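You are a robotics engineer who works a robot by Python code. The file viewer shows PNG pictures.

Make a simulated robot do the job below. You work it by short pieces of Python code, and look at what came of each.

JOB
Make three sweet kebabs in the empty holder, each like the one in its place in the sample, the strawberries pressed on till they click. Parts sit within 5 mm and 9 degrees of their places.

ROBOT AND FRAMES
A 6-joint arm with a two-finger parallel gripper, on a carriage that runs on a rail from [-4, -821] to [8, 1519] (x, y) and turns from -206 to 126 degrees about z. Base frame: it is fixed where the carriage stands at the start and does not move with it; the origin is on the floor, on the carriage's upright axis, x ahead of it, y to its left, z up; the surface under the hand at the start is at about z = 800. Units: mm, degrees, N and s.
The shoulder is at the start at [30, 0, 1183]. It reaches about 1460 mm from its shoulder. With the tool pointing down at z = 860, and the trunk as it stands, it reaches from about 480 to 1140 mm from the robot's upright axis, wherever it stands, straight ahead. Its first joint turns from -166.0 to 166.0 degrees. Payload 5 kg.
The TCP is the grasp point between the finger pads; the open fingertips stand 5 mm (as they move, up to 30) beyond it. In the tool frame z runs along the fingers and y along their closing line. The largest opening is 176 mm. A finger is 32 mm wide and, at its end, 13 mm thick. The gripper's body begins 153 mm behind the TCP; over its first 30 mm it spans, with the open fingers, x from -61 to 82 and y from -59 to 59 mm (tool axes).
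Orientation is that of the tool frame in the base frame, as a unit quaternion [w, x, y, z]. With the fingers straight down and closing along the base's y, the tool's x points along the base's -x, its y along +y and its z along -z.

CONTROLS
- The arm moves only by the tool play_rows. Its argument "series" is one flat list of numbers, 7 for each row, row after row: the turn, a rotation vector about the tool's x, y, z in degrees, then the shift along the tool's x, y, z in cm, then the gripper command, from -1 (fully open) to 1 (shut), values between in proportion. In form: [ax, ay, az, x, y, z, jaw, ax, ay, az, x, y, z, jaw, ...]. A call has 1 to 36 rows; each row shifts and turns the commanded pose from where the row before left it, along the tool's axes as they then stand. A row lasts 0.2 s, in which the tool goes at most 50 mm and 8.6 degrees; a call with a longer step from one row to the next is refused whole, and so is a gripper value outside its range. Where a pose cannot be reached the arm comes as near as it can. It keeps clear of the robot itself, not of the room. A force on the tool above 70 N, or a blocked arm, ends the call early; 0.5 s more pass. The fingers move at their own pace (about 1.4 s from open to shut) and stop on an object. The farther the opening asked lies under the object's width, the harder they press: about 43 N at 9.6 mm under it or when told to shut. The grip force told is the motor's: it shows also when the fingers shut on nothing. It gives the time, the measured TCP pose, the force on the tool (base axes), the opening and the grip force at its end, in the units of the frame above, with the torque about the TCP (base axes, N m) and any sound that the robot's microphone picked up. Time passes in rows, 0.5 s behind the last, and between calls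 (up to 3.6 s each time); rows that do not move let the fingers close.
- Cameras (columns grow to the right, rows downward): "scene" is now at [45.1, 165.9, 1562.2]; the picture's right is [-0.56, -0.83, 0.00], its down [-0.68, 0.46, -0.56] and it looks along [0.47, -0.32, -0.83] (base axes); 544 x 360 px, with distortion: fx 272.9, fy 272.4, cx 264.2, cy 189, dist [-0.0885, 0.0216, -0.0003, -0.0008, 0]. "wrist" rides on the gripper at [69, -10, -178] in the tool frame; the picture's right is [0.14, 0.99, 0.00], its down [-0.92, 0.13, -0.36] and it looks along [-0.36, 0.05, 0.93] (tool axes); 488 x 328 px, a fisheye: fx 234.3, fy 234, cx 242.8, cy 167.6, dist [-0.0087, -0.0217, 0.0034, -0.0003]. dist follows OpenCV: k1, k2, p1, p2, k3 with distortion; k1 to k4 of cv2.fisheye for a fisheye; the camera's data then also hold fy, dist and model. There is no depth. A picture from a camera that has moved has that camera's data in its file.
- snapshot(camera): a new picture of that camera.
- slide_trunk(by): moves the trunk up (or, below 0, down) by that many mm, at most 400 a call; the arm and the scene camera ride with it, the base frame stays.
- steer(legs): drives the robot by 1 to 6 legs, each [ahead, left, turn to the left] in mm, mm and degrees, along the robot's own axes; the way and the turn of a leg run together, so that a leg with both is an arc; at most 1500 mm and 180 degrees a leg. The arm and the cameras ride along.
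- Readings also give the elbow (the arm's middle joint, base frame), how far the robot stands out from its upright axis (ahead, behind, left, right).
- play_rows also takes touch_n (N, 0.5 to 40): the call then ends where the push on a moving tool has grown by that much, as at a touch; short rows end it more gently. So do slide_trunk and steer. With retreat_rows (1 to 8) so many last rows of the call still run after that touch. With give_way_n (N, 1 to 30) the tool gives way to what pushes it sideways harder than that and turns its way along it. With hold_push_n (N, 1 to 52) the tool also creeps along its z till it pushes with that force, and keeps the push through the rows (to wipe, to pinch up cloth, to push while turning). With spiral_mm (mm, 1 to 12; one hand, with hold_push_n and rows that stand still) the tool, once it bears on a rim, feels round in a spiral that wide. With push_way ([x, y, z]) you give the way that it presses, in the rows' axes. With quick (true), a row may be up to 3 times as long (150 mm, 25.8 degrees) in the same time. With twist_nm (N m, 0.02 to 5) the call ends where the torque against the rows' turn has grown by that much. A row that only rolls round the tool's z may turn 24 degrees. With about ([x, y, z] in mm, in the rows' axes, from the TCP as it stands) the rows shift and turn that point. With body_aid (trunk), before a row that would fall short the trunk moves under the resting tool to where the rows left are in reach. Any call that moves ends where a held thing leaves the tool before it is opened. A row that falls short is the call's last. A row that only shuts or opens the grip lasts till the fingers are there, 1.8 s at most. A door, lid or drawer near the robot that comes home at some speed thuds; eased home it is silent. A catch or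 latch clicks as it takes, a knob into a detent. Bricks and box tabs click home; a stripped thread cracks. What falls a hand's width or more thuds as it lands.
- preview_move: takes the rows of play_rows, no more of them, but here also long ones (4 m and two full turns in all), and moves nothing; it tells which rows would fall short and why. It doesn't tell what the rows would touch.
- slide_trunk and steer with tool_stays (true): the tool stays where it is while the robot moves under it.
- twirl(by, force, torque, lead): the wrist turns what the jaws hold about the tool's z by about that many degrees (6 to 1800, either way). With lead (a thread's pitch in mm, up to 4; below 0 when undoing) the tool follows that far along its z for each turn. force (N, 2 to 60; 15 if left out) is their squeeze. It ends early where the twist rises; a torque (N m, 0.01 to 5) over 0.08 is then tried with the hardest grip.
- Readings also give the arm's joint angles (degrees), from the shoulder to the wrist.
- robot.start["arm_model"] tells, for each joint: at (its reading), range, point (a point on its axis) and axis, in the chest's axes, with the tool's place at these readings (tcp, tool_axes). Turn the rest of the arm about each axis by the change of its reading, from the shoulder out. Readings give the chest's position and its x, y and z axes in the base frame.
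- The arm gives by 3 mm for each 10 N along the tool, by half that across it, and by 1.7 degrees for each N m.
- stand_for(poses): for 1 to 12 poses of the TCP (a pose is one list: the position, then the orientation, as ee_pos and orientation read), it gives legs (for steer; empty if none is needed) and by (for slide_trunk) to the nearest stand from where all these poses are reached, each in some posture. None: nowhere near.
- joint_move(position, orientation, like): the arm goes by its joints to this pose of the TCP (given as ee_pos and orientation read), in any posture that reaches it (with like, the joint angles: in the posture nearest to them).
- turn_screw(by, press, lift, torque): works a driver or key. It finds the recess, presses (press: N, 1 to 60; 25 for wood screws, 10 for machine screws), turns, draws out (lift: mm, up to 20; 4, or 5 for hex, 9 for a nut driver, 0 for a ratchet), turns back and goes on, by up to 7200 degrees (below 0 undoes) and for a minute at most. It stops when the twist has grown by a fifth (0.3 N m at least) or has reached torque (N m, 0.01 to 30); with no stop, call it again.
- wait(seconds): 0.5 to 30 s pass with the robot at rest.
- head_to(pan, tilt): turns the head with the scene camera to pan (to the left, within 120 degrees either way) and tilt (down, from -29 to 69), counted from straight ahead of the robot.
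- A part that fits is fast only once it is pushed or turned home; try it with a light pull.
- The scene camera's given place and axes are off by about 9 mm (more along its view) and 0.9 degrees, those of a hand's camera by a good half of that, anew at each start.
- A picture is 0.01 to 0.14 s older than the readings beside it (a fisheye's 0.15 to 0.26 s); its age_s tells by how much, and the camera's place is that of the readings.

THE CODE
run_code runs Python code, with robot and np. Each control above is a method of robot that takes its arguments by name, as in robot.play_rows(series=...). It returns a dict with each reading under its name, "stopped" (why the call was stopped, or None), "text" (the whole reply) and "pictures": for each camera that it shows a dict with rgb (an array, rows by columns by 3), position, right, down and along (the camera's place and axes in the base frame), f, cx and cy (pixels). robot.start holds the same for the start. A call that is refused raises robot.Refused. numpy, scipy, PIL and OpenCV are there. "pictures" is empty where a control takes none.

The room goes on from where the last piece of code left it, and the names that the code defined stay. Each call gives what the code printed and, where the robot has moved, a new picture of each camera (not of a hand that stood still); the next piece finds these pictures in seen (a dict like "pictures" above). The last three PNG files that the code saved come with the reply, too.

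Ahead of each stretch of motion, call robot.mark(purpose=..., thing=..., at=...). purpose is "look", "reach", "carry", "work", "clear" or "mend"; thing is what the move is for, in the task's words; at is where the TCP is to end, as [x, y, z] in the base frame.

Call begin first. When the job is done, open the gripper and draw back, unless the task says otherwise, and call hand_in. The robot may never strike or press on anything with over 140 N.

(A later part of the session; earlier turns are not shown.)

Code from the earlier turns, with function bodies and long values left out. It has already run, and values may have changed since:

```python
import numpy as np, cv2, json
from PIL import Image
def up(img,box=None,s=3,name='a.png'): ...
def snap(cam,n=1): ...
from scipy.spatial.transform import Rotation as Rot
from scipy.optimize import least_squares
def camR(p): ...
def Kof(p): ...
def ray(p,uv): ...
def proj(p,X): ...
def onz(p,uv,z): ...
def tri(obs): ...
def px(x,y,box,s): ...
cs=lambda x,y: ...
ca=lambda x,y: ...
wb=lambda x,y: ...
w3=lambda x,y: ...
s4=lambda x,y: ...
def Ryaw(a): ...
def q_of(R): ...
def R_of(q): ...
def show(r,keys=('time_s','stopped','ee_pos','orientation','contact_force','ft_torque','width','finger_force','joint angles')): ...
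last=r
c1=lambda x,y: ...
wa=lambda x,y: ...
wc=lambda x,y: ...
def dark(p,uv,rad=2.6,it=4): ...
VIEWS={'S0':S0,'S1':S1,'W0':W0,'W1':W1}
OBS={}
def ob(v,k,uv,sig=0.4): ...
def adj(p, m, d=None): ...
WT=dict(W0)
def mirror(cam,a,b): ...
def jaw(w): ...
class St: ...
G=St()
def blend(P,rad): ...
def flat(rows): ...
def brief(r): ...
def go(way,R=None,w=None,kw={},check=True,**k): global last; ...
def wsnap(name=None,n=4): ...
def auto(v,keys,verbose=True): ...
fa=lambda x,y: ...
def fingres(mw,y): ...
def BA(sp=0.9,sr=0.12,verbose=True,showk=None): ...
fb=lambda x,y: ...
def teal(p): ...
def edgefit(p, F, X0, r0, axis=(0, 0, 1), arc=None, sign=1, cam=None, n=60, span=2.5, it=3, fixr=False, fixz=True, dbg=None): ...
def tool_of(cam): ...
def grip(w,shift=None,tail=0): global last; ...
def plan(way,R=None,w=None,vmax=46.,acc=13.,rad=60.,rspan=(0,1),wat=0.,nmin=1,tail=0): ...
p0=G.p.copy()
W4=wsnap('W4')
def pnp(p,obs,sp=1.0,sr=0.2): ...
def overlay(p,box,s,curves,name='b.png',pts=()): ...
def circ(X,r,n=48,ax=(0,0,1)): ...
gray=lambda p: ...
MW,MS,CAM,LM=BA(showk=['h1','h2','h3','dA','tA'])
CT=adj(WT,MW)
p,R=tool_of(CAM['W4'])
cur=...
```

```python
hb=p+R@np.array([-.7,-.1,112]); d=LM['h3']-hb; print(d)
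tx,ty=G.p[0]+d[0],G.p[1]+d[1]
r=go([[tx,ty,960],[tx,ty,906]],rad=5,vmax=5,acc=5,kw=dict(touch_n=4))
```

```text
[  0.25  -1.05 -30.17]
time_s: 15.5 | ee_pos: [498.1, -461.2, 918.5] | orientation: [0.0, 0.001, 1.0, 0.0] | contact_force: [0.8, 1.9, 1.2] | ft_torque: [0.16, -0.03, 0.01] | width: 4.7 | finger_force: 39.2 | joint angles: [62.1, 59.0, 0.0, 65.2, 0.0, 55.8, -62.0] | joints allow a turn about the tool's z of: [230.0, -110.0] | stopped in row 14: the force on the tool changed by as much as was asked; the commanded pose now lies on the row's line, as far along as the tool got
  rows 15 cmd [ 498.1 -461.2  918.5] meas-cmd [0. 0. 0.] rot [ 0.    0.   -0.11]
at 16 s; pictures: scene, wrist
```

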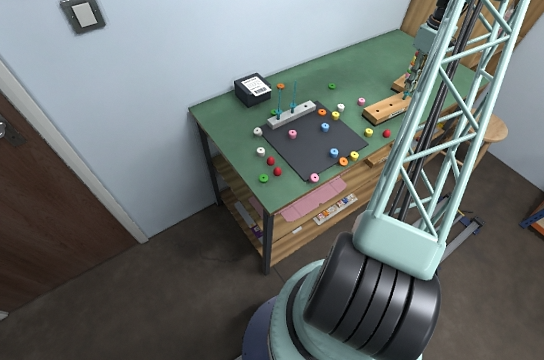

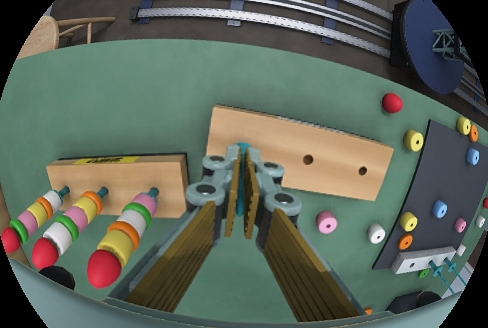

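```python
G.p=np.array([tx,ty,917.3])
W5=wsnap('W5')
auto('W5',['h1','h2','pink3','white3','yel1','or2','blue1','yel2','yel3','blue2'],False)
for k in ('h1','h2'):
    X,rr,uv,e=edgefit(W5,gray(W5),LM[k],6.2,sign=-1,span=2); ob('W5',k,uv,.2)
del OBS[('W4','pink1')]
MW,MS,CAM,LM=BA(showk=['h1','h2','h3','dA','tA'])
p,R=tool_of(CAM['W5']); print('tool',p,np.degrees(Rot.from_matrix(R@G.R.T).as_rotvec()),'h3 in tool',R.T@(LM['h3']-p))
up(W5['rgb'],(0,140,200,300),7,'a.png'); up(W4['rgb'],(10,130,210,260),7,'b.png')
```

```text
cam in cmd tool [  68.95   -9.35 -177.  ]
mw [ 0.34  0.14  0.35  1.59 -3.88  1.13] +- [0.18 0.1  0.05 0.37 0.66 0.92] cam in tool [  72.39   -8.87 -175.53] 
ms [-0.62  0.45 -0.05  1.    0.95 -3.47] 
Y [ 15.31   4.92 -35.95  29.99  16.1  106.81 -36.98  16.35 107.28 -88.15  16.06  33.57 -11.92  16.36  34.24 -63.39] fing rms 0.55
S0 [-0.01  0.03 -0.   -0.07  0.06  0.16] rms 0.18 []
S1 [ 0.01 -0.   -0.01  0.01 -0.04 -0.11] rms 0.18 []
W0 [ 0.08 -0.03 -0.    0.29  0.08  0.38] rms 0.16 []
W1 [-0.03  0.04 -0.09 -0.37  0.08 -1.03] rms 0.2 []
W2 [-0.05 -0.04  0.1   0.56  0.34  0.32] rms 0.14 []
W3 [ 0.03  0.08 -0.01 -0.59 -0.33 -0.08] rms 0.15 []
W4 [ 0.02 -0.08 -0.02  0.35 -0.55  0.18] rms 0.17 []
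W5 [ 0.02 -0.   -0.02 -0.18  0.35  0.07] rms 0.07 []
dA [697.62 -73.69 862.49] [1.04 0.75 2.19]
h1 [ 506.68 -300.22  834.33] [0.79 0.63 1.31]
h2 [ 502.18 -380.28  834.07] [0.8  0.61 1.37]
h3 [ 497.63 -460.47  833.64] [0.84 0.66 1.46]
tA [697.74 -73.51 974.54] [0.94 0.67 1.63]
tool [ 497.4  -461.02  916.29] [ 0.06  0.08 -0.13] h3 in tool [-0.33  0.46 82.65]
at 16 s; pictures: a.png, b.png
```

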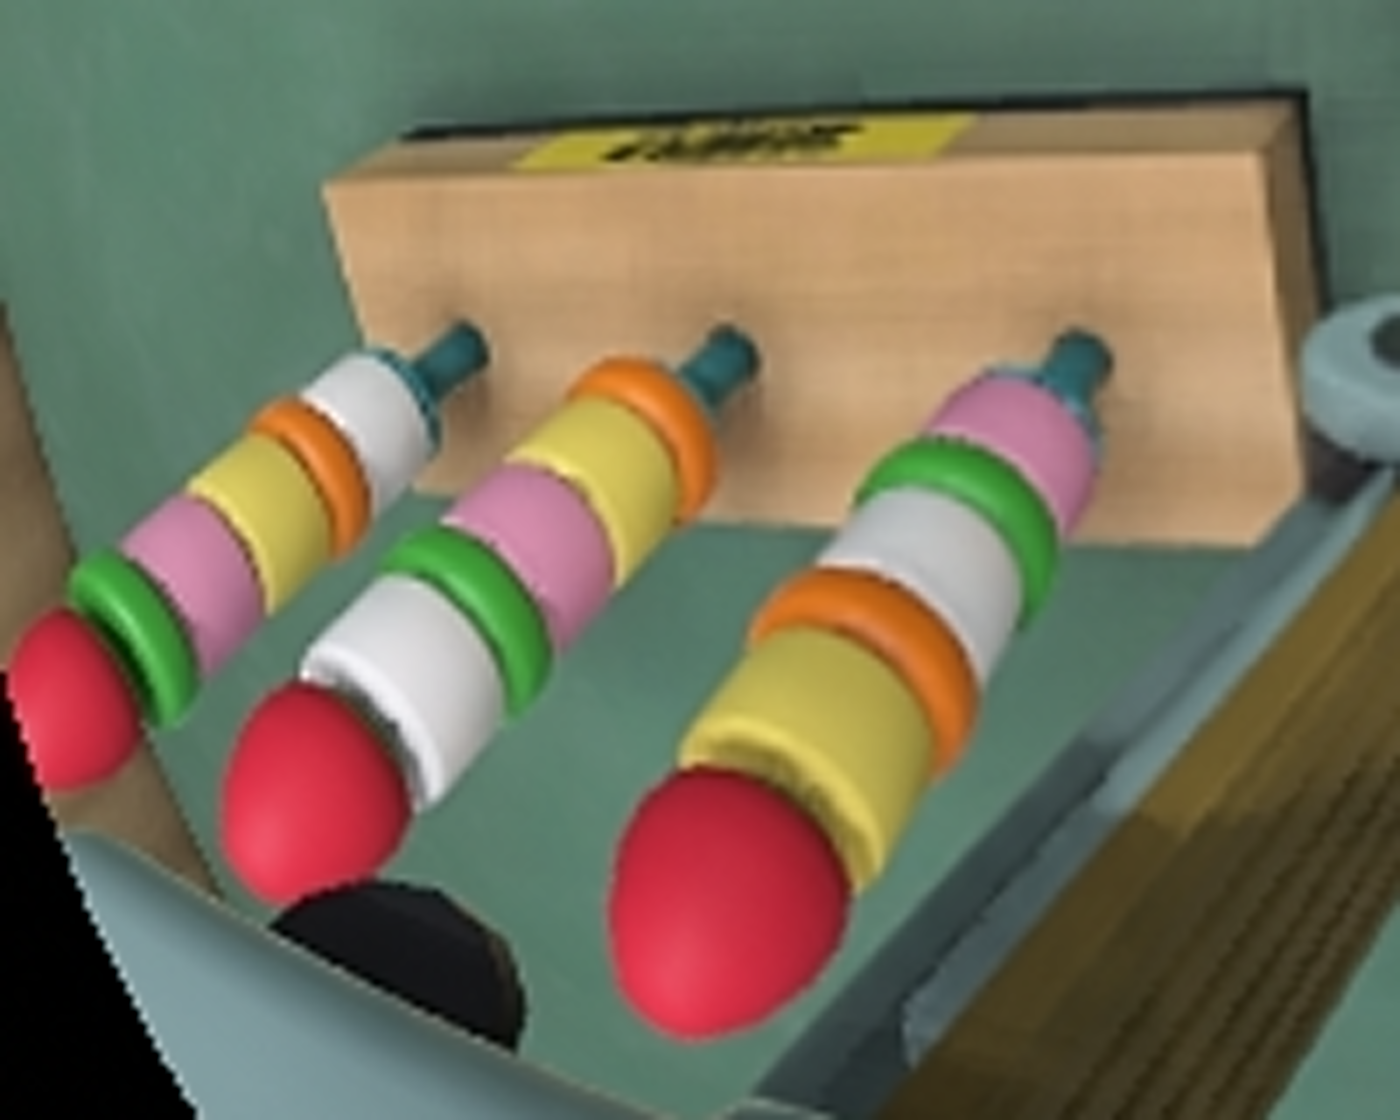

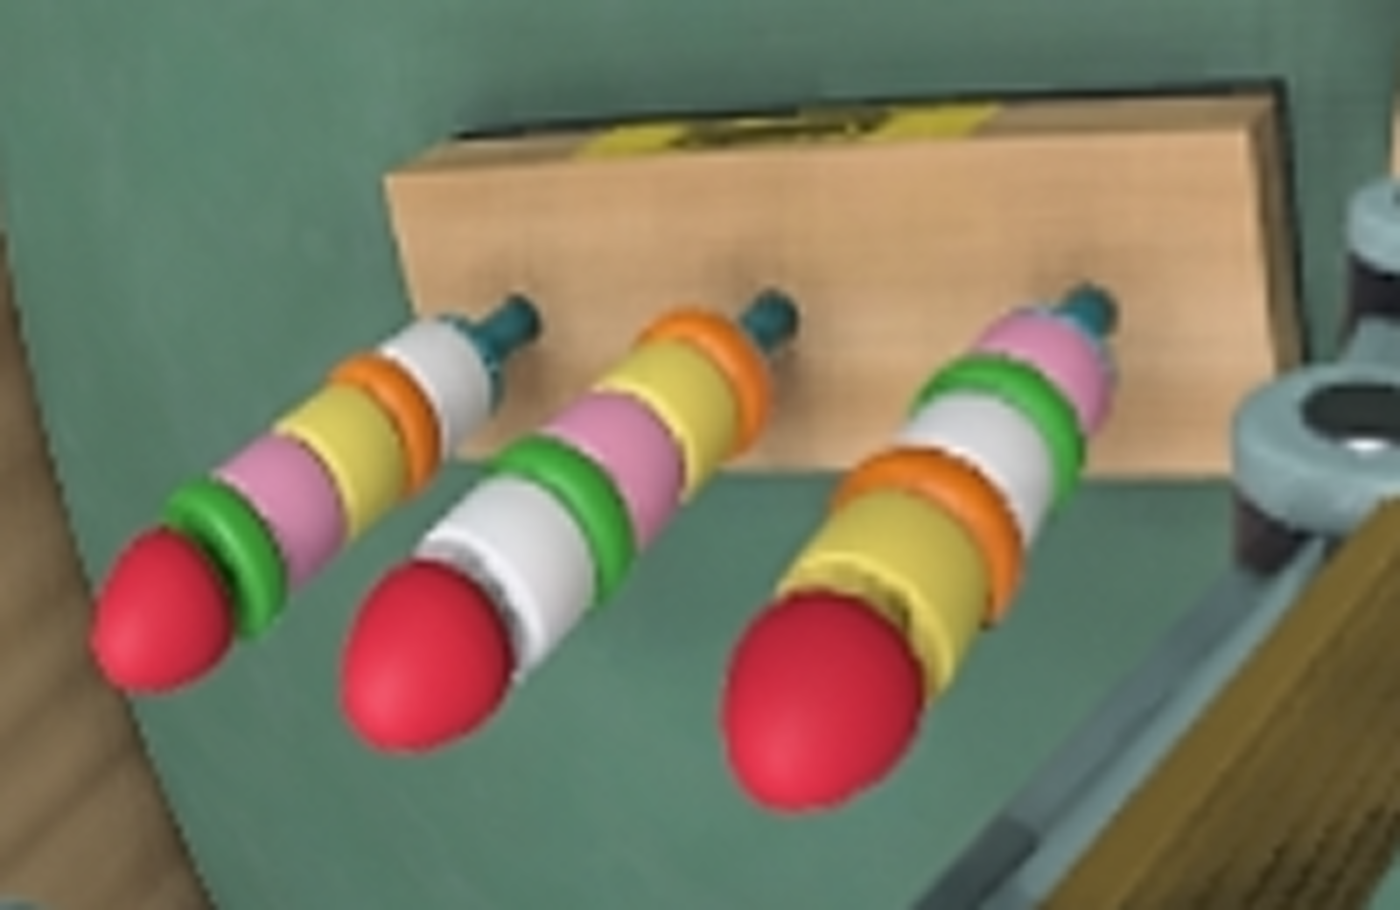

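```python
c5=CAM['W5']; f5=lambda x,y:px(x,y,(0,140),7)
SH=[onz(c5,f5(*u),833.5) for u in [(1080,362),(730,352),(463,347)]]; print(SH,np.linalg.norm(SH[0]-SH[1]),np.linalg.norm(SH[2]-SH[1]))
f4=lambda x,y:px(x,y,(10,130),7)
for a,b,c in [((1070,595),(822,702),(728,903)),((622,612),(427,655),(315,797))]:
    print('straw',tri([(CAM['W0'],wb(*a)),(CAM['W4'],f4(*b)),(c5,f5(*c))]))
cur=[]
for h in SH:
    cur.append((proj(c5,circ(h,6)),(255,255,0)))
    cur.append((proj(c5,circ([h[0],h[1],865.3],14,90)),(255,0,255)))
h=SH[0]
for z,rr in ((887,13),(892,16.5),(919,13),(924,16.5),(950,14),(975,13)): cur.append((proj(c5,circ([h[0],h[1],z],rr,90)),(0,0,255)))
overlay(W5,(0,170,175,300),8,cur)
```

```text
[array([ 570.67, -565.96,  833.5 ]), array([ 581.77, -645.77,  833.5 ]), array([ 594.87, -726.49,  833.5 ])] 80.57771226104578 81.7798613135481
straw (array([ 570.85, -565.31,  977.79]), [np.float64(0.32904435592927406), np.float64(0.525340153837429), np.float64(0.4358829571622589)])
straw (array([ 582.45, -644.84,  978.05]), [np.float64(0.26245967915472135), np.float64(0.5053699118699626), np.float64(0.6177012457541083)])
at 16 s; pictures: b.png
```

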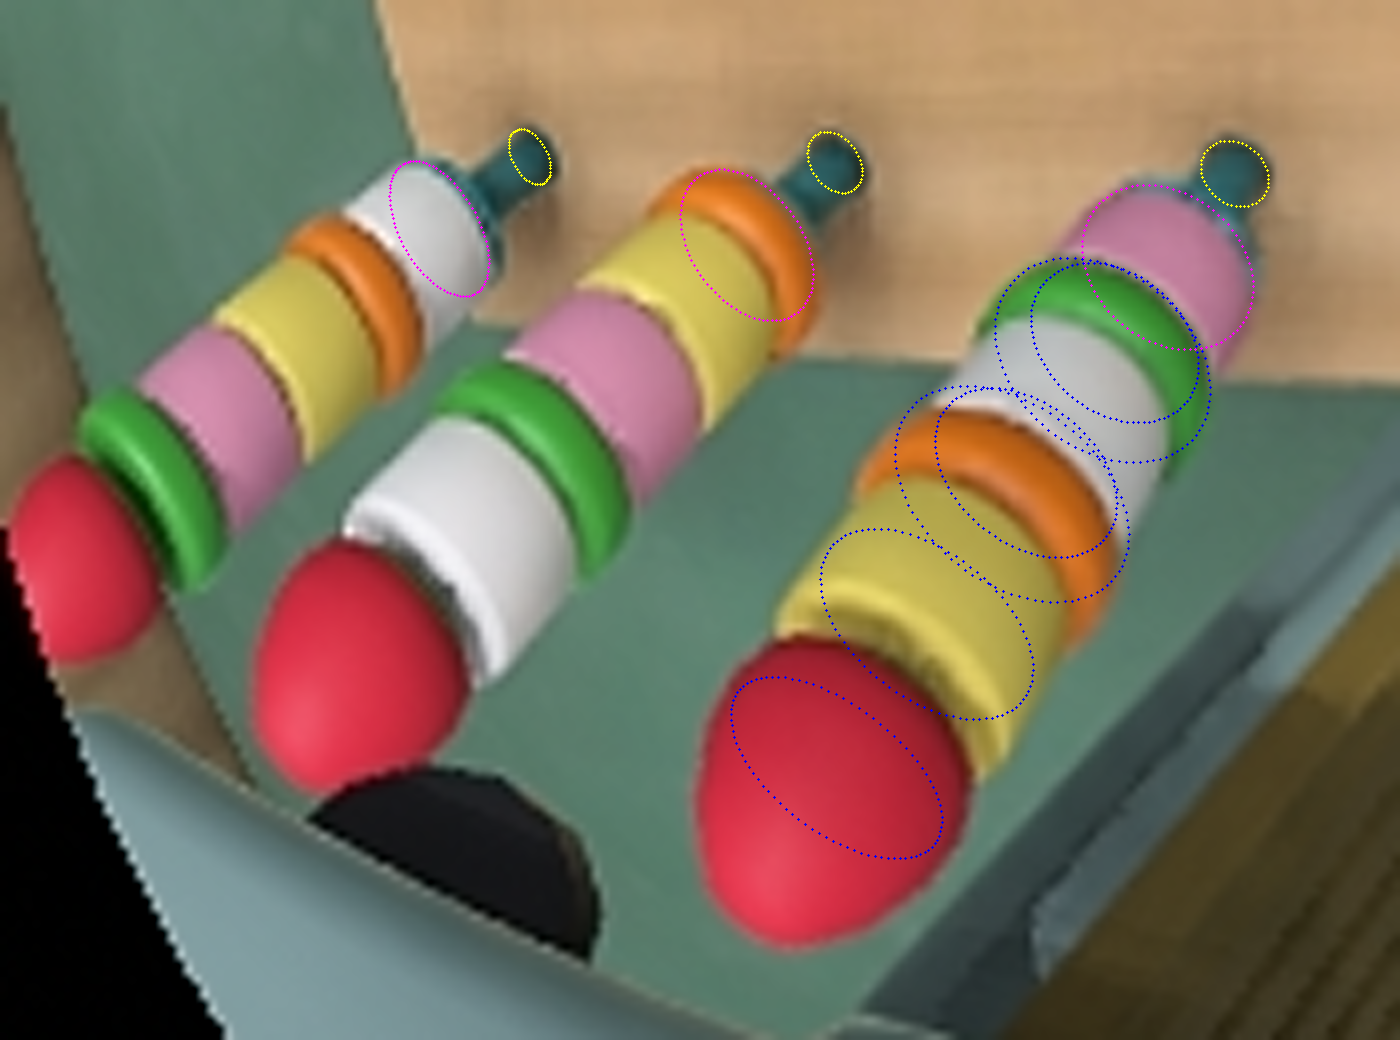

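```python
G.p=p.copy(); G.R=Ryaw(0)
robot.mark(purpose='clear',thing='skewer',at=[540,-461,950])
grip(30.)
robot.mark(purpose='reach',thing='skewer',at=[698.2,-3.8,914])
r=go([[548,-461,955],[640,-4,960],[698.2,-3.8,914]],rad=[25,25],tail=1)
W6=wsnap('W6'); up(W6['rgb'],(200,110,290,230),10,'b.png')
```

```text
time_s: 16.5 | ee_pos: [497.8, -462.6, 918.2] | orientation: [-0.001, 0.0, 1.0, -0.001] | contact_force: [-0.5, -0.8, 0.6] | mean force: [0.58, 1.62, 0.61] | ft_torque: [-0.02, 0.0, -0.02] | width: 30.2 | finger_force: 0.0 | joint angles: [62.1, 59.1, 0.0, 65.0, -0.3, 55.9, -61.8] | joints allow a turn about the tool's z of: [230.0, -110.0]
time_s: 20.5 | ee_pos: [696.7, -5.1, 915.7] | orientation: [0.0, 0.001, 1.0, -0.001] | contact_force: [0.1, 0.6, -0.1] | ft_torque: [0.02, -0.01, -0.03] | width: 30.2 | finger_force: 0.0 | joint angles: [32.4, 44.6, 0.0, 101.5, -0.1, 33.9, -32.1] | joints allow a turn about the tool's z of: [200.0, -140.0]
  rows 18 cmd [698.2  -3.8 914. ] meas-cmd [-1.5 -1.3  1.7] rot [-0.11  0.   -0.11]
  cam in cmd tool [  69.2   -9.1 -178.7]
at 20 s; pictures: scene, wrist, b.png
```

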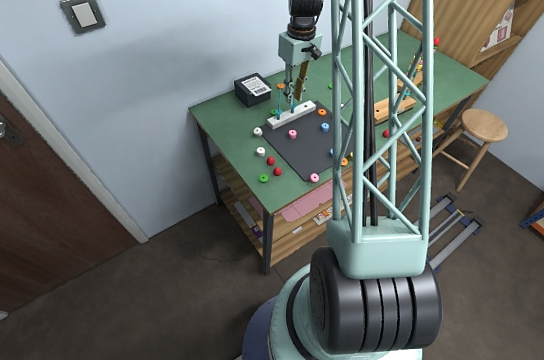

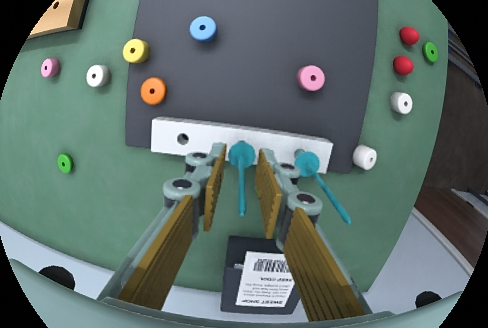

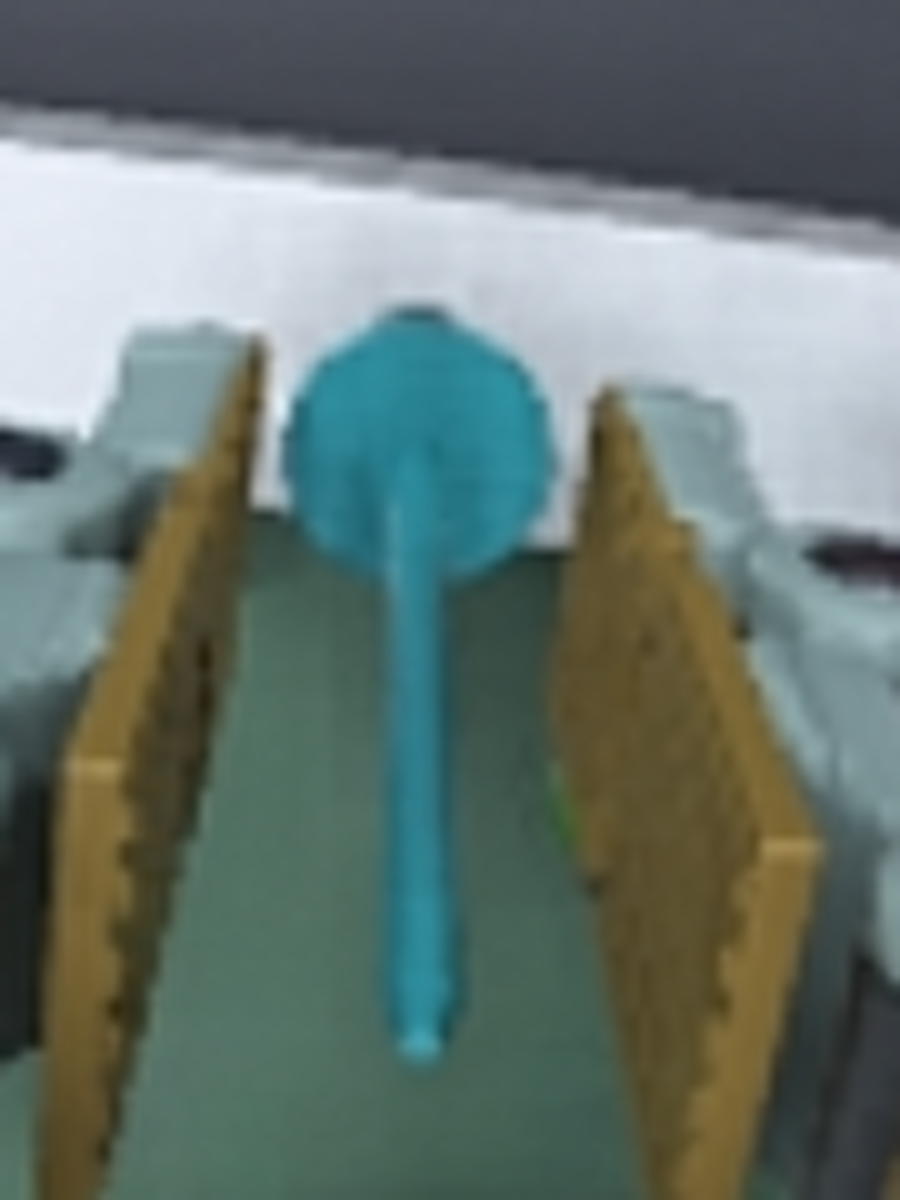

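```python
GONE=set()
HOLES=['white1','white2','white3','pink1','pink2','pink3','yel1','yel2','yel3','or1','or2','or3','gr1','gr2','gr3','blue1','blue2']
def visible(p,uv):
    # crude mask of picture border and of the gripper
    x,y=uv
    if not(8<x<480 and 8<y<300) or np.hypot(x-243,y-167)>235: return False
    hw=p['width']/2*1.2+32
    if y>135 and abs(x-243)<hw+(y-135)*0.62+4: return False
    return True
def locate(p,name=None,extra=(),setG=True,verbose=True):
    q=adj(p,MW); obs={}
    for rnd in range(2):
        obs={}
        for k in [k for k in HOLES if k not in GONE and k in LM]+list(extra):
            uv=proj(q,LM[k]); dv=LM[k]-q['position']; d=np.linalg.norm(dv)
            if not visible(p,uv) or -dv[2]/d<0.5: continue
            if k[0]=='h': u=edgefit(p,gray(p),LM[k],6.2,sign=-1,span=2,cam=q)[2]
            else: u=dark(p,uv,3.3*234/d+0.9)
            if np.linalg.norm(u-uv)<(3.0 if rnd==0 else 0.8): obs[k]=u
        if not obs: break
        q,d6,e=pnp(p,obs)
    t,R=tool_of(q); p['cam']=q; p['tool']=(t,R)
    if name:
        VIEWS[name]=p
        for k,u in obs.items(): ob(name,k,u,.25)
    if verbose: print('  pnp n',len(obs),'err %.2f'%(e if obs else -1),'true-cmd',t-p['cmd_p'],'rot',np.degrees(Rot.from_matrix(R@p['cmd_R'].T).as_rotvec()))
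    return q,t,R
q,t,R=locate(W6,'W6')
X,rr,uv,e=edgefit(W6,teal(W6),LM['dB'],14,cam=q,span=2,arc=[(20,160),(200,340)]); print(X,rr,e,'disc in tool',R.T@(X-t)); ob('W6','dB',uv,.3)
tipB=onz(q,fb(418,1052),975); print('tip in tool',R.T@(tipB-t))
dB_t=R.T@(X-t)
grip(0.)
robot.mark(purpose='carry',thing='skewer',at=[502,-380.3,917])
p0=G.p.copy()
r=go([[p0[0],p0[1],1000],[560,-355,1000],[502.2,-380.3,970]],rad=[40,60],tail=2)
W7=wsnap(); q,t,R=locate(W7,'W7',['h1'])
up(W7['rgb'],None,3,'a.png')
X,rr,uv,e=edgefit(W7,gray(W7),LM['h2'],6.25,sign=-1,arc=[(80,280)],span=2,fixr=True,cam=q); print('hole',X,LM['h2'],R.T@(X-t))
cur=[(proj(q,circ(LM['h2'],6.2)),(0,255,0)),(proj(CT,circ([dB_t[0],0,dB_t[2]],14)),(255,0,0)),(proj(CT,circ([dB_t[0],0,dB_t[2]+60],5.7)),(0,0,255))]
overlay(W7,(225,125,260,160),24,cur)
```

```text
pnp n 10 err 0.10 true-cmd [-0.98  0.06  0.92] rot [ 0.15  0.21 -0.14]
[698.52  -3.23 861.86] 13.80802363162886 0.3831538566777457 disc in tool [-1.5   0.37 53.06]
tip in tool [ -0.7    0.52 -60.08]
time_s: 21.2 | ee_pos: [696.6, -5.1, 915.6] | orientation: [0.0, 0.001, 1.0, -0.001] | contact_force: [-0.6, -0.1, -1.3] | mean force: [-0.21, 0.07, -0.11] | ft_torque: [0.03, -0.02, 0.02] | width: 5.0 | finger_force: 38.7 | joint angles: [32.4, 44.6, 0.0, 101.6, -0.1, 33.8, -32.1] | joints allow a turn about the tool's z of: [200.0, -140.0]
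time_s: 24.8 | ee_pos: [502.6, -381.7, 970.9] | orientation: [0.0, 0.001, 1.0, -0.001] | contact_force: [-0.5, 0.4, 0.6] | mean force: [-0.49, -0.17, -0.52] | ft_torque: [0.01, 0.0, 0.0] | width: 5.0 | finger_force: 38.8 | joint angles: [59.5, 50.4, 0.0, 78.1, -0.1, 51.4, -59.3] | joints allow a turn about the tool's z of: [230.0, -110.0]
  rows 17 cmd [ 502.2 -380.3  970. ] meas-cmd [ 0.4 -1.4  0.9] rot [-0.11  0.   -0.11]
  cam in cmd tool [  69.1   -9.3 -178.8]
  pnp n 10 err 0.10 true-cmd [-0.65  0.17  0.71] rot [ 0.01  0.03 -0.11]
hole [ 502.65 -380.37  834.07] [ 502.18 -380.28  834.07] [ -1.18  -0.27 136.64]
at 25 s; pictures: scene, wrist, a.png, b.png
```

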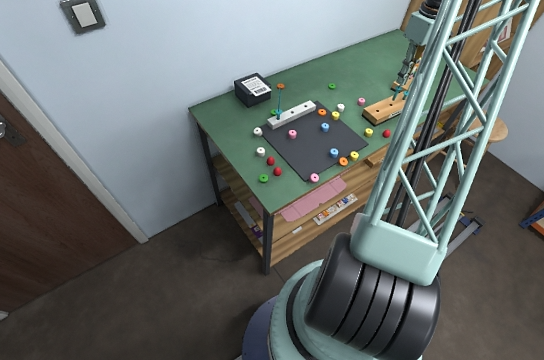

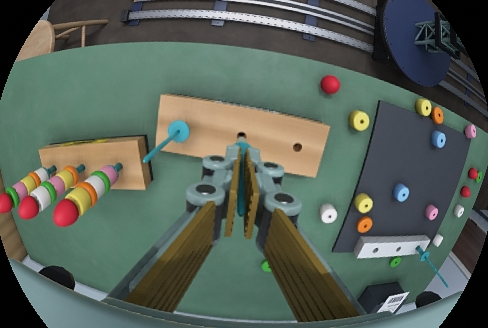

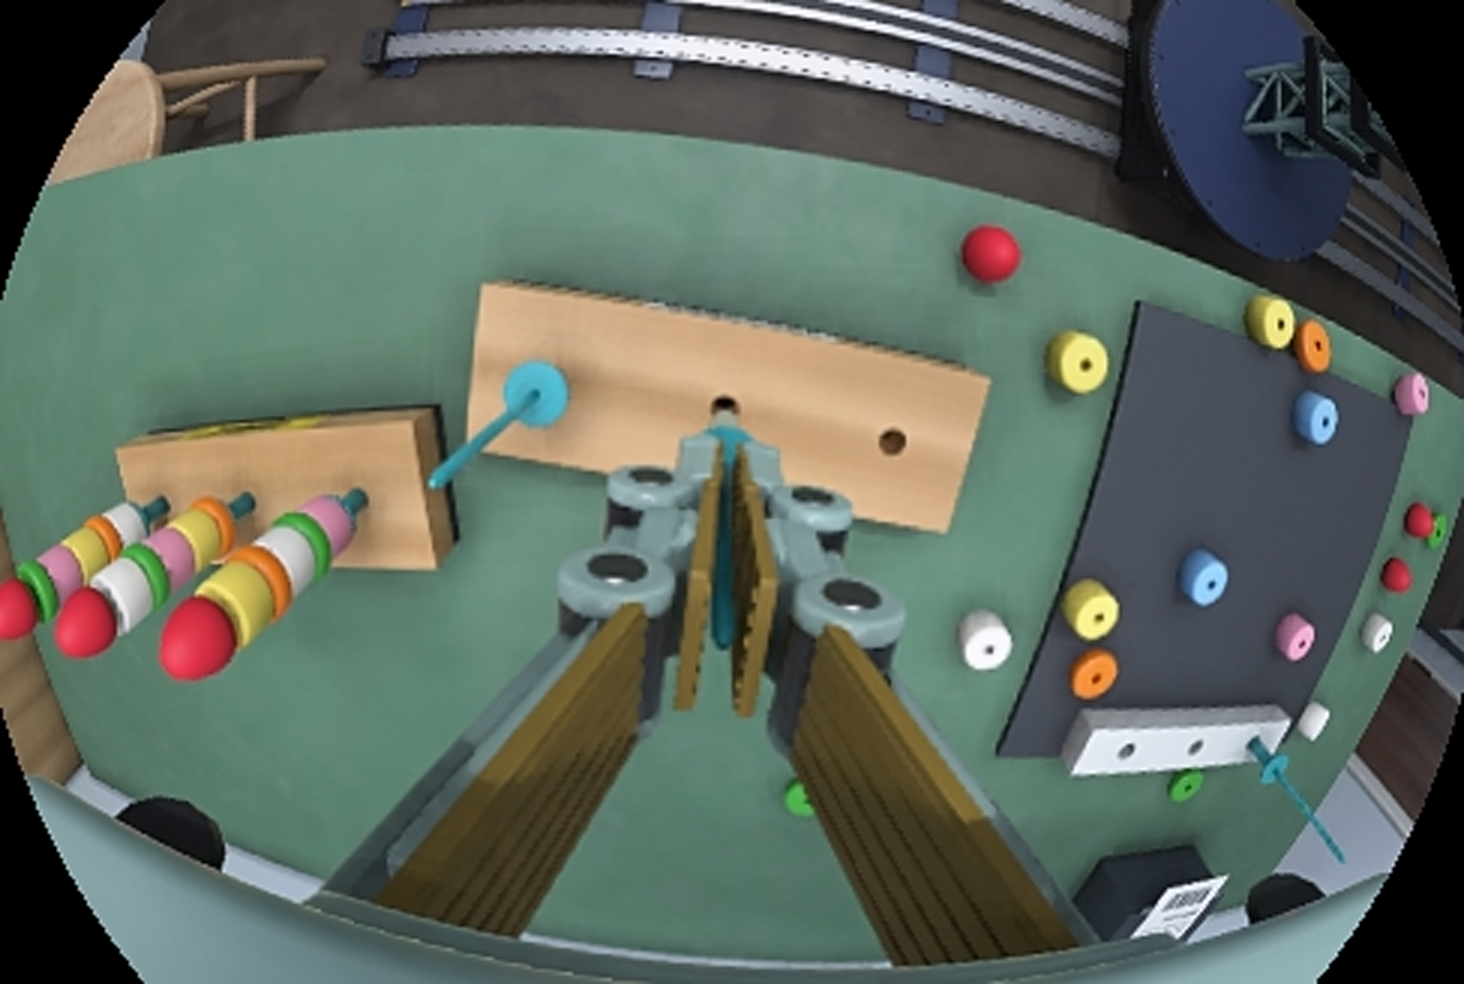

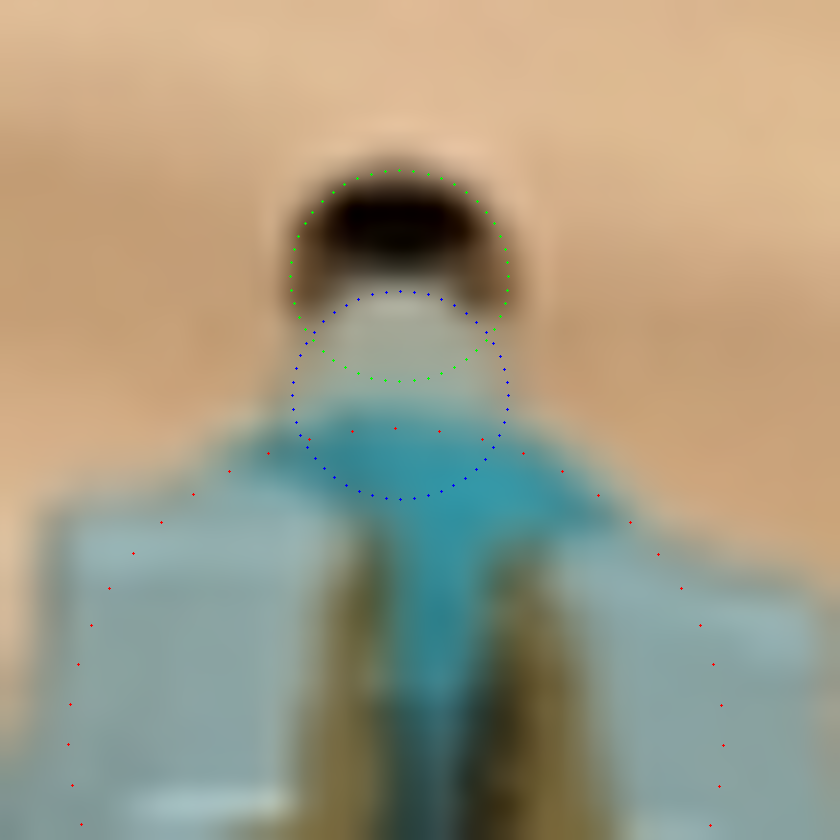

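```python
tx,ty=G.p[0]+0.3,G.p[1]-0.1
r=go([[tx,ty,960],[tx,ty,910]],rad=5,vmax=5,acc=5,kw=dict(touch_n=4))
W8=wsnap(); q,t,R=locate(W8,'W8',['h1']); print(t)
```

```text
time_s: 28.1 | ee_pos: [503.4, -382.0, 919.7] | orientation: [0.0, 0.001, 1.0, 0.0] | contact_force: [-1.2, -0.1, 0.6] | ft_torque: [0.04, 0.02, -0.03] | width: 5.0 | finger_force: 39.3 | joint angles: [59.5, 53.3, 0.0, 78.9, -0.1, 47.8, -59.2] | joints allow a turn about the tool's z of: [230.0, -110.0] | stopped in row 14: the force on the tool changed by as much as was asked; the commanded pose now lies on the row's line, as far along as the tool got
  rows 14 cmd [ 503.4 -382.   919.7] meas-cmd [0. 0. 0.] rot [ 0.    0.   -0.11]
  cam in cmd tool [  69.5   -7.8 -177.1]
  pnp n 8 err 0.09 true-cmd [-0.78  1.88 -1.19] rot [ 0.    0.15 -0.16]
[ 502.62 -380.12  918.51]
at 28 s; pictures: scene, wrist
```

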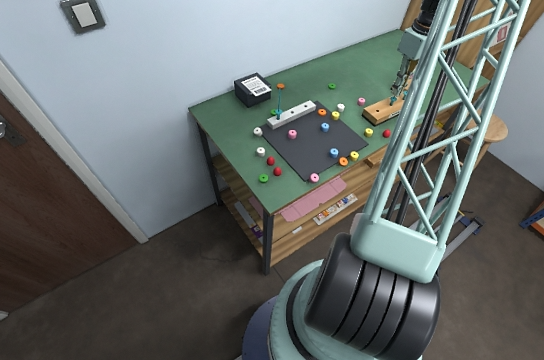

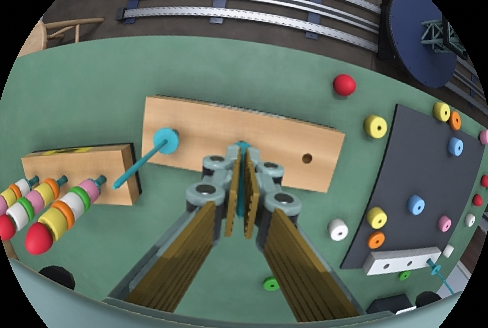

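```python
G.p=np.array([502.2,-380.2,918.5]); G.R=Ryaw(0)
robot.mark(purpose='clear',thing='skewer',at=[545,-380,950])
grip(30.)
robot.mark(purpose='reach',thing='skewer',at=[699,66.6,914])
r=go([[552,-380.2,955],[640,66.6,960],[699,66.6,914]],rad=[25,25],tail=1)
W9=wsnap(); q,t,R=locate(W9,'W9'); up(W9['rgb'],(200,110,290,230),8,'b.png')
X,rr,uv,e=edgefit(W9,teal(W9),LM['dC'],14,cam=q,span=2,arc=[(20,160),(200,340)]); print(X,rr,e,'disc in tool',R.T@(X-t)); dC_t=R.T@(X-t)
up(W9['rgb'],None,3,'a.png')
```

```text
time_s: 28.6 | ee_pos: [503.3, -382.0, 919.7] | orientation: [0.0, 0.001, 1.0, 0.0] | contact_force: [-0.2, -0.3, -1.0] | mean force: [-0.05, 0.04, 0.08] | ft_torque: [-0.02, 0.01, 0.03] | width: 30.0 | finger_force: 0.0 | joint angles: [59.5, 53.3, 0.0, 78.9, -0.1, 47.8, -59.2] | joints allow a turn about the tool's z of: [230.0, -110.0]
time_s: 32.8 | ee_pos: [700.3, 66.9, 914.2] | orientation: [-0.001, 0.001, 1.0, 0.0] | contact_force: [-0.5, 0.6, -0.9] | ft_torque: [-0.01, 0.04, -0.03] | width: 30.0 | finger_force: 0.1 | joint angles: [27.7, 42.9, 0.0, 106.4, -0.1, 30.8, -27.4] | joints allow a turn about the tool's z of: [200.0, -140.0]
  rows 18 cmd [699.   66.6 914. ] meas-cmd [1.3 0.3 0.2] rot [ 0.    0.11 -0.11]
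  cam in cmd tool [  69.4   -9.8 -177.4]
  pnp n 9 err 0.11 true-cmd [-0.31  1.63  0.2 ] rot [ 0.17  0.13 -0.04]
[698.59  66.72 861.82] 14.046473336152543 0.5060099447303739 disc in tool [-0.03 -1.67 52.37]
at 33 s; pictures: scene, wrist, b.png, a.png
```

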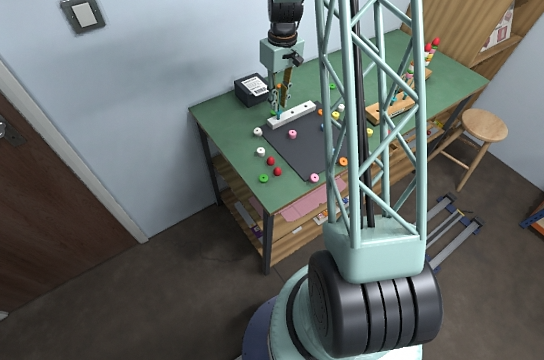

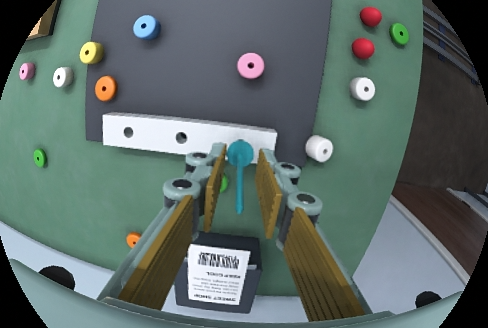

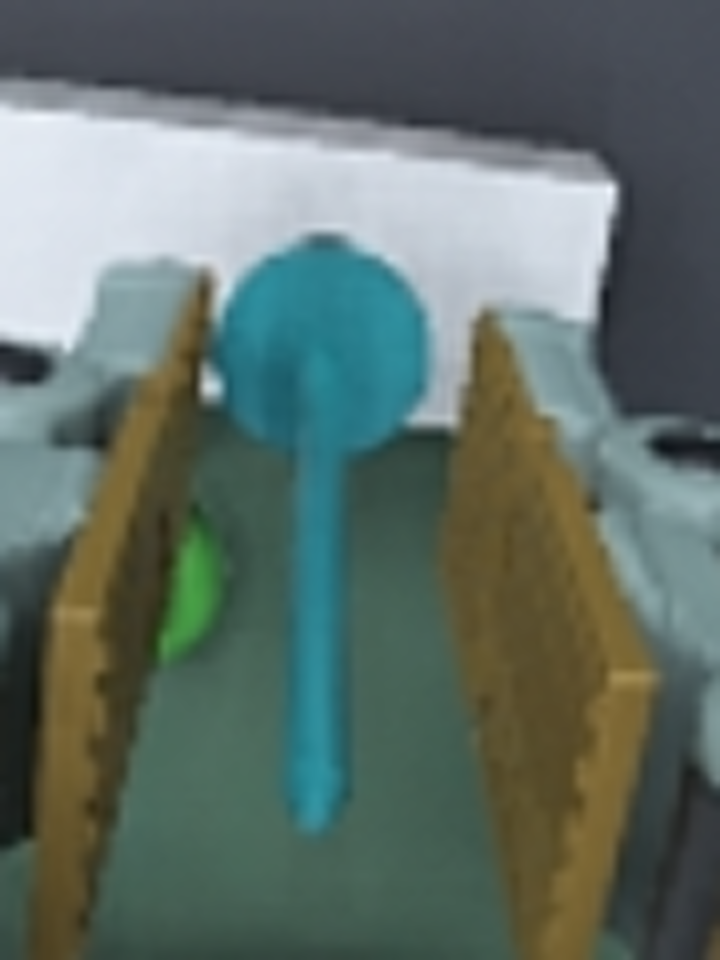

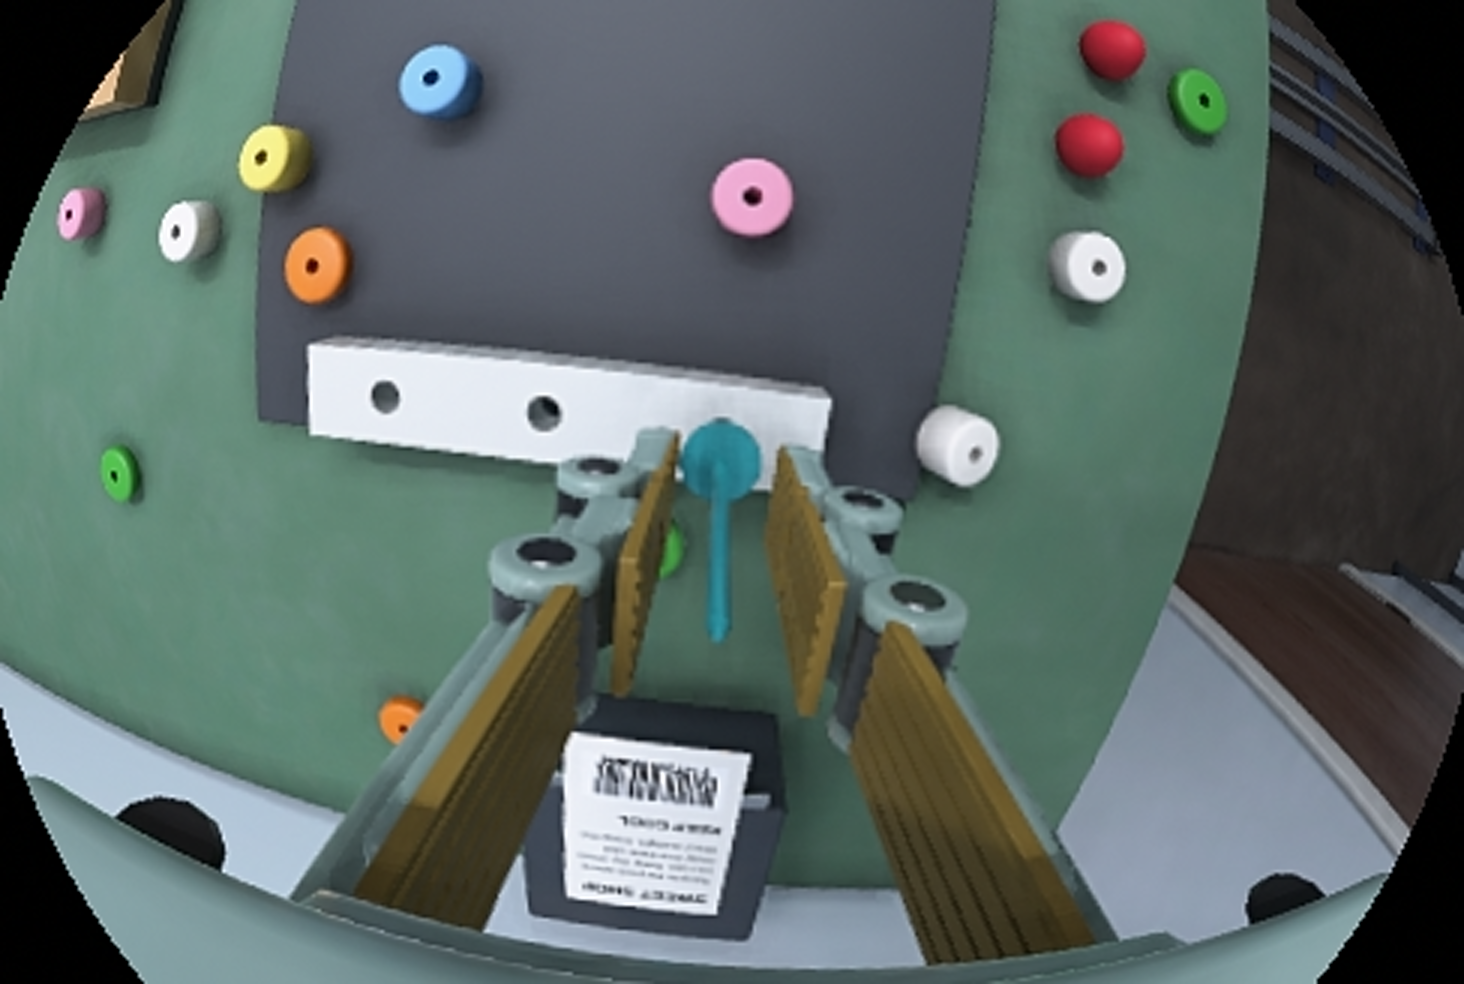

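```python
G.p=t.copy()
grip(0.,shift=[0,-1.5,0])
robot.mark(purpose='carry',thing='skewer',at=[506.7,-300.2,918])
p0=G.p.copy()
r=go([[p0[0],p0[1],1000],[555,-265,1000],[506.9,-300.2,970]],rad=[40,60],tail=2)
W10=wsnap(); q,t,R=locate(W10,'W10')
up(W10['rgb'],None,3,'a.png')
X,rr,uv,e=edgefit(W10,gray(W10),LM['h1'],6.25,sign=-1,arc=[(80,280)],span=2,fixr=True,cam=q); print('hole',X,LM['h1'],R.T@(X-t))
cur=[(proj(q,circ(LM['h1'],6.2)),(0,255,0)),(proj(CT,circ([dC_t[0],0,dC_t[2]],14)),(255,0,0)),(proj(CT,circ([dC_t[0],0,dC_t[2]+60],5.7)),(0,0,255))]
overlay(W10,(225,125,260,160),24,cur)
```

```text
time_s: 33.6 | ee_pos: [701.0, 64.9, 913.7] | orientation: [0.0, 0.001, 1.0, 0.0] | contact_force: [-0.5, -0.1, -0.5] | ft_torque: [-0.02, 0.01, -0.02] | width: 4.5 | finger_force: 39.2 | joint angles: [27.8, 42.9, 0.0, 106.3, -0.1, 30.8, -27.6] | joints allow a turn about the tool's z of: [200.0, -140.0]
time_s: 37.1 | ee_pos: [509.2, -303.0, 968.8] | orientation: [-0.001, 0.001, 1.0, -0.001] | contact_force: [0.2, -0.3, 0.0] | mean force: [0.23, 0.21, 0.23] | ft_torque: [-0.02, 0.03, 0.01] | width: 4.5 | finger_force: 39.3 | joint angles: [56.6, 46.0, 0.0, 88.9, -0.1, 45.1, -56.4] | joints allow a turn about the tool's z of: [230.0, -110.0]
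  rows 17 cmd [ 506.9 -300.2  970. ] meas-cmd [ 2.3 -2.8 -1.2] rot [-0.11  0.11 -0.11]
  cam in cmd tool [  67.9  -13.  -176.5]
  pnp n 10 err 0.14 true-cmd [ 0.89 -2.88 -1.45] rot [ 0.01  0.14 -0.1 ]
hole [ 507.05 -300.63  834.33] [ 506.68 -300.22  834.33] [  0.42   2.41 134.23]
at 37 s; pictures: scene, wrist, a.png, b.png
```

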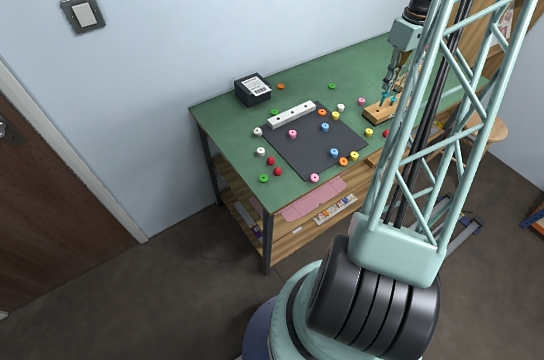

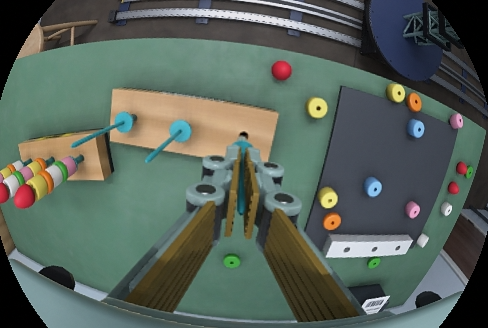

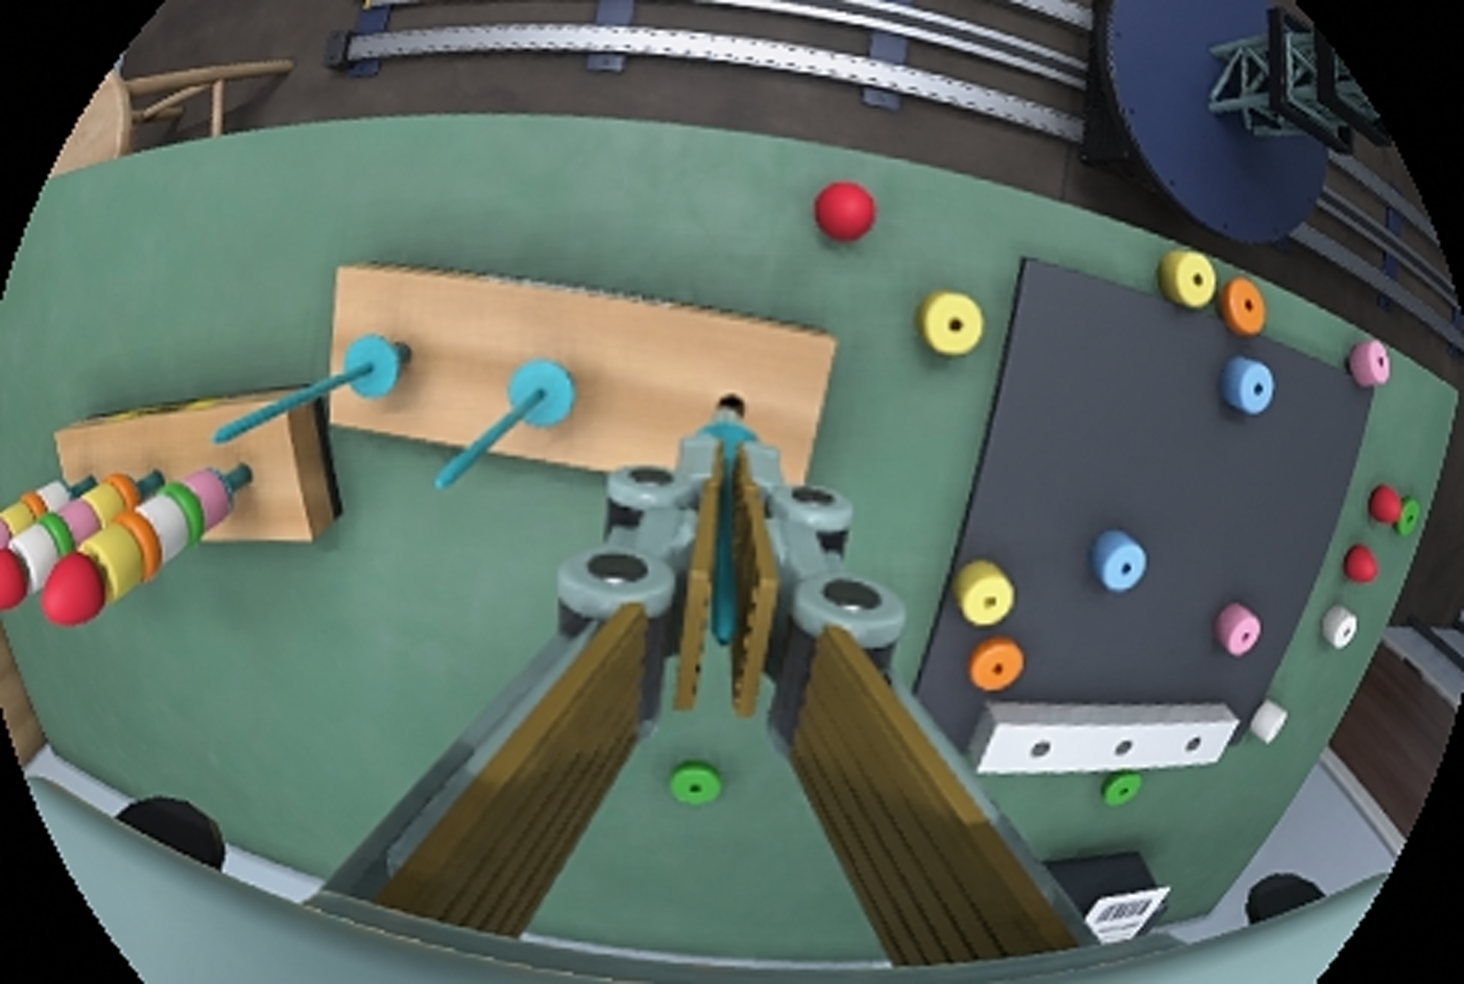

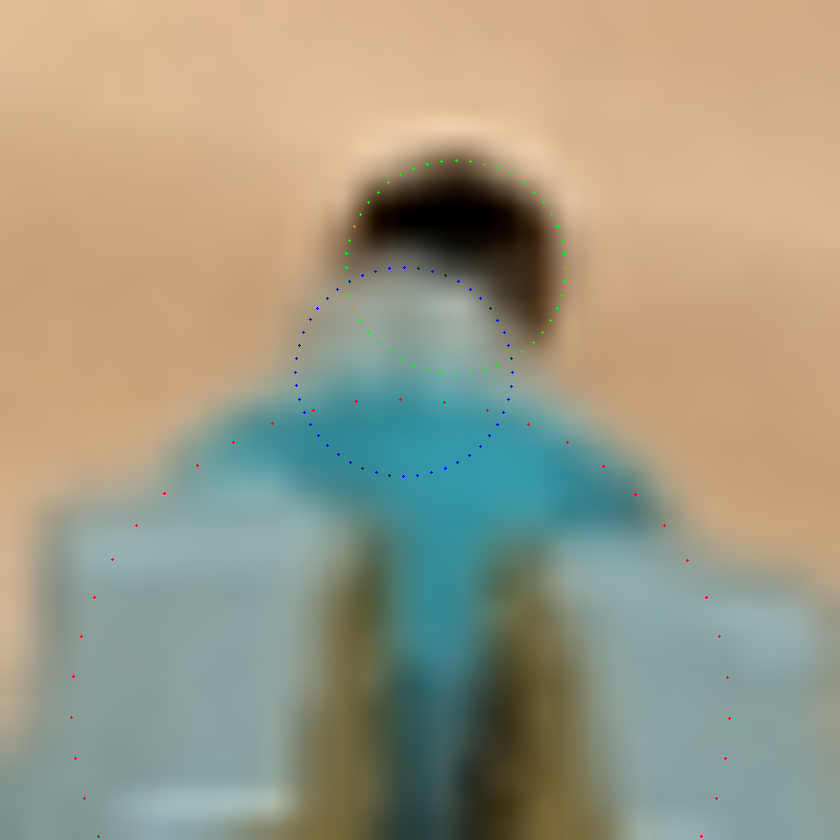

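```python
G.p=t.copy()
tx,ty=G.p[0]-0.3,G.p[1]+2.55
r=go([[tx,ty,960],[tx,ty,910]],rad=5,vmax=5,acc=5,kw=dict(touch_n=4))
W11=wsnap(); q,t,R=locate(W11,'W11'); print(t,tx,ty)
up(W11['rgb'],(20,90,220,230),7,'a.png'); up(W10['rgb'],(40,90,220,190),7,'b.png')
```

```text
time_s: 40.3 | ee_pos: [508.5, -300.9, 918.8] | orientation: [-0.001, 0.001, 1.0, 0.0] | contact_force: [-0.3, 0.7, 1.5] | ft_torque: [-0.02, 0.05, -0.02] | width: 4.5 | finger_force: 38.8 | joint angles: [56.5, 48.9, 0.0, 90.2, -0.1, 41.0, -56.3] | joints allow a turn about the tool's z of: [230.0, -110.0] | stopped in row 13: the force on the tool changed by as much as was asked; the commanded pose now lies on the row's line, as far along as the tool got
  rows 13 cmd [ 508.5 -300.9  918.8] meas-cmd [0. 0. 0.] rot [ 0.    0.11 -0.11]
  cam in cmd tool [  71.7   -9.8 -176.9]
  pnp n 8 err 0.10 true-cmd [-1.55  0.3  -1.88] rot [ 0.04  0.15 -0.09]
[ 506.95 -300.6   916.92] 507.4922539153017 -300.5251957213406
at 40 s; pictures: scene, wrist, a.png, b.png
```

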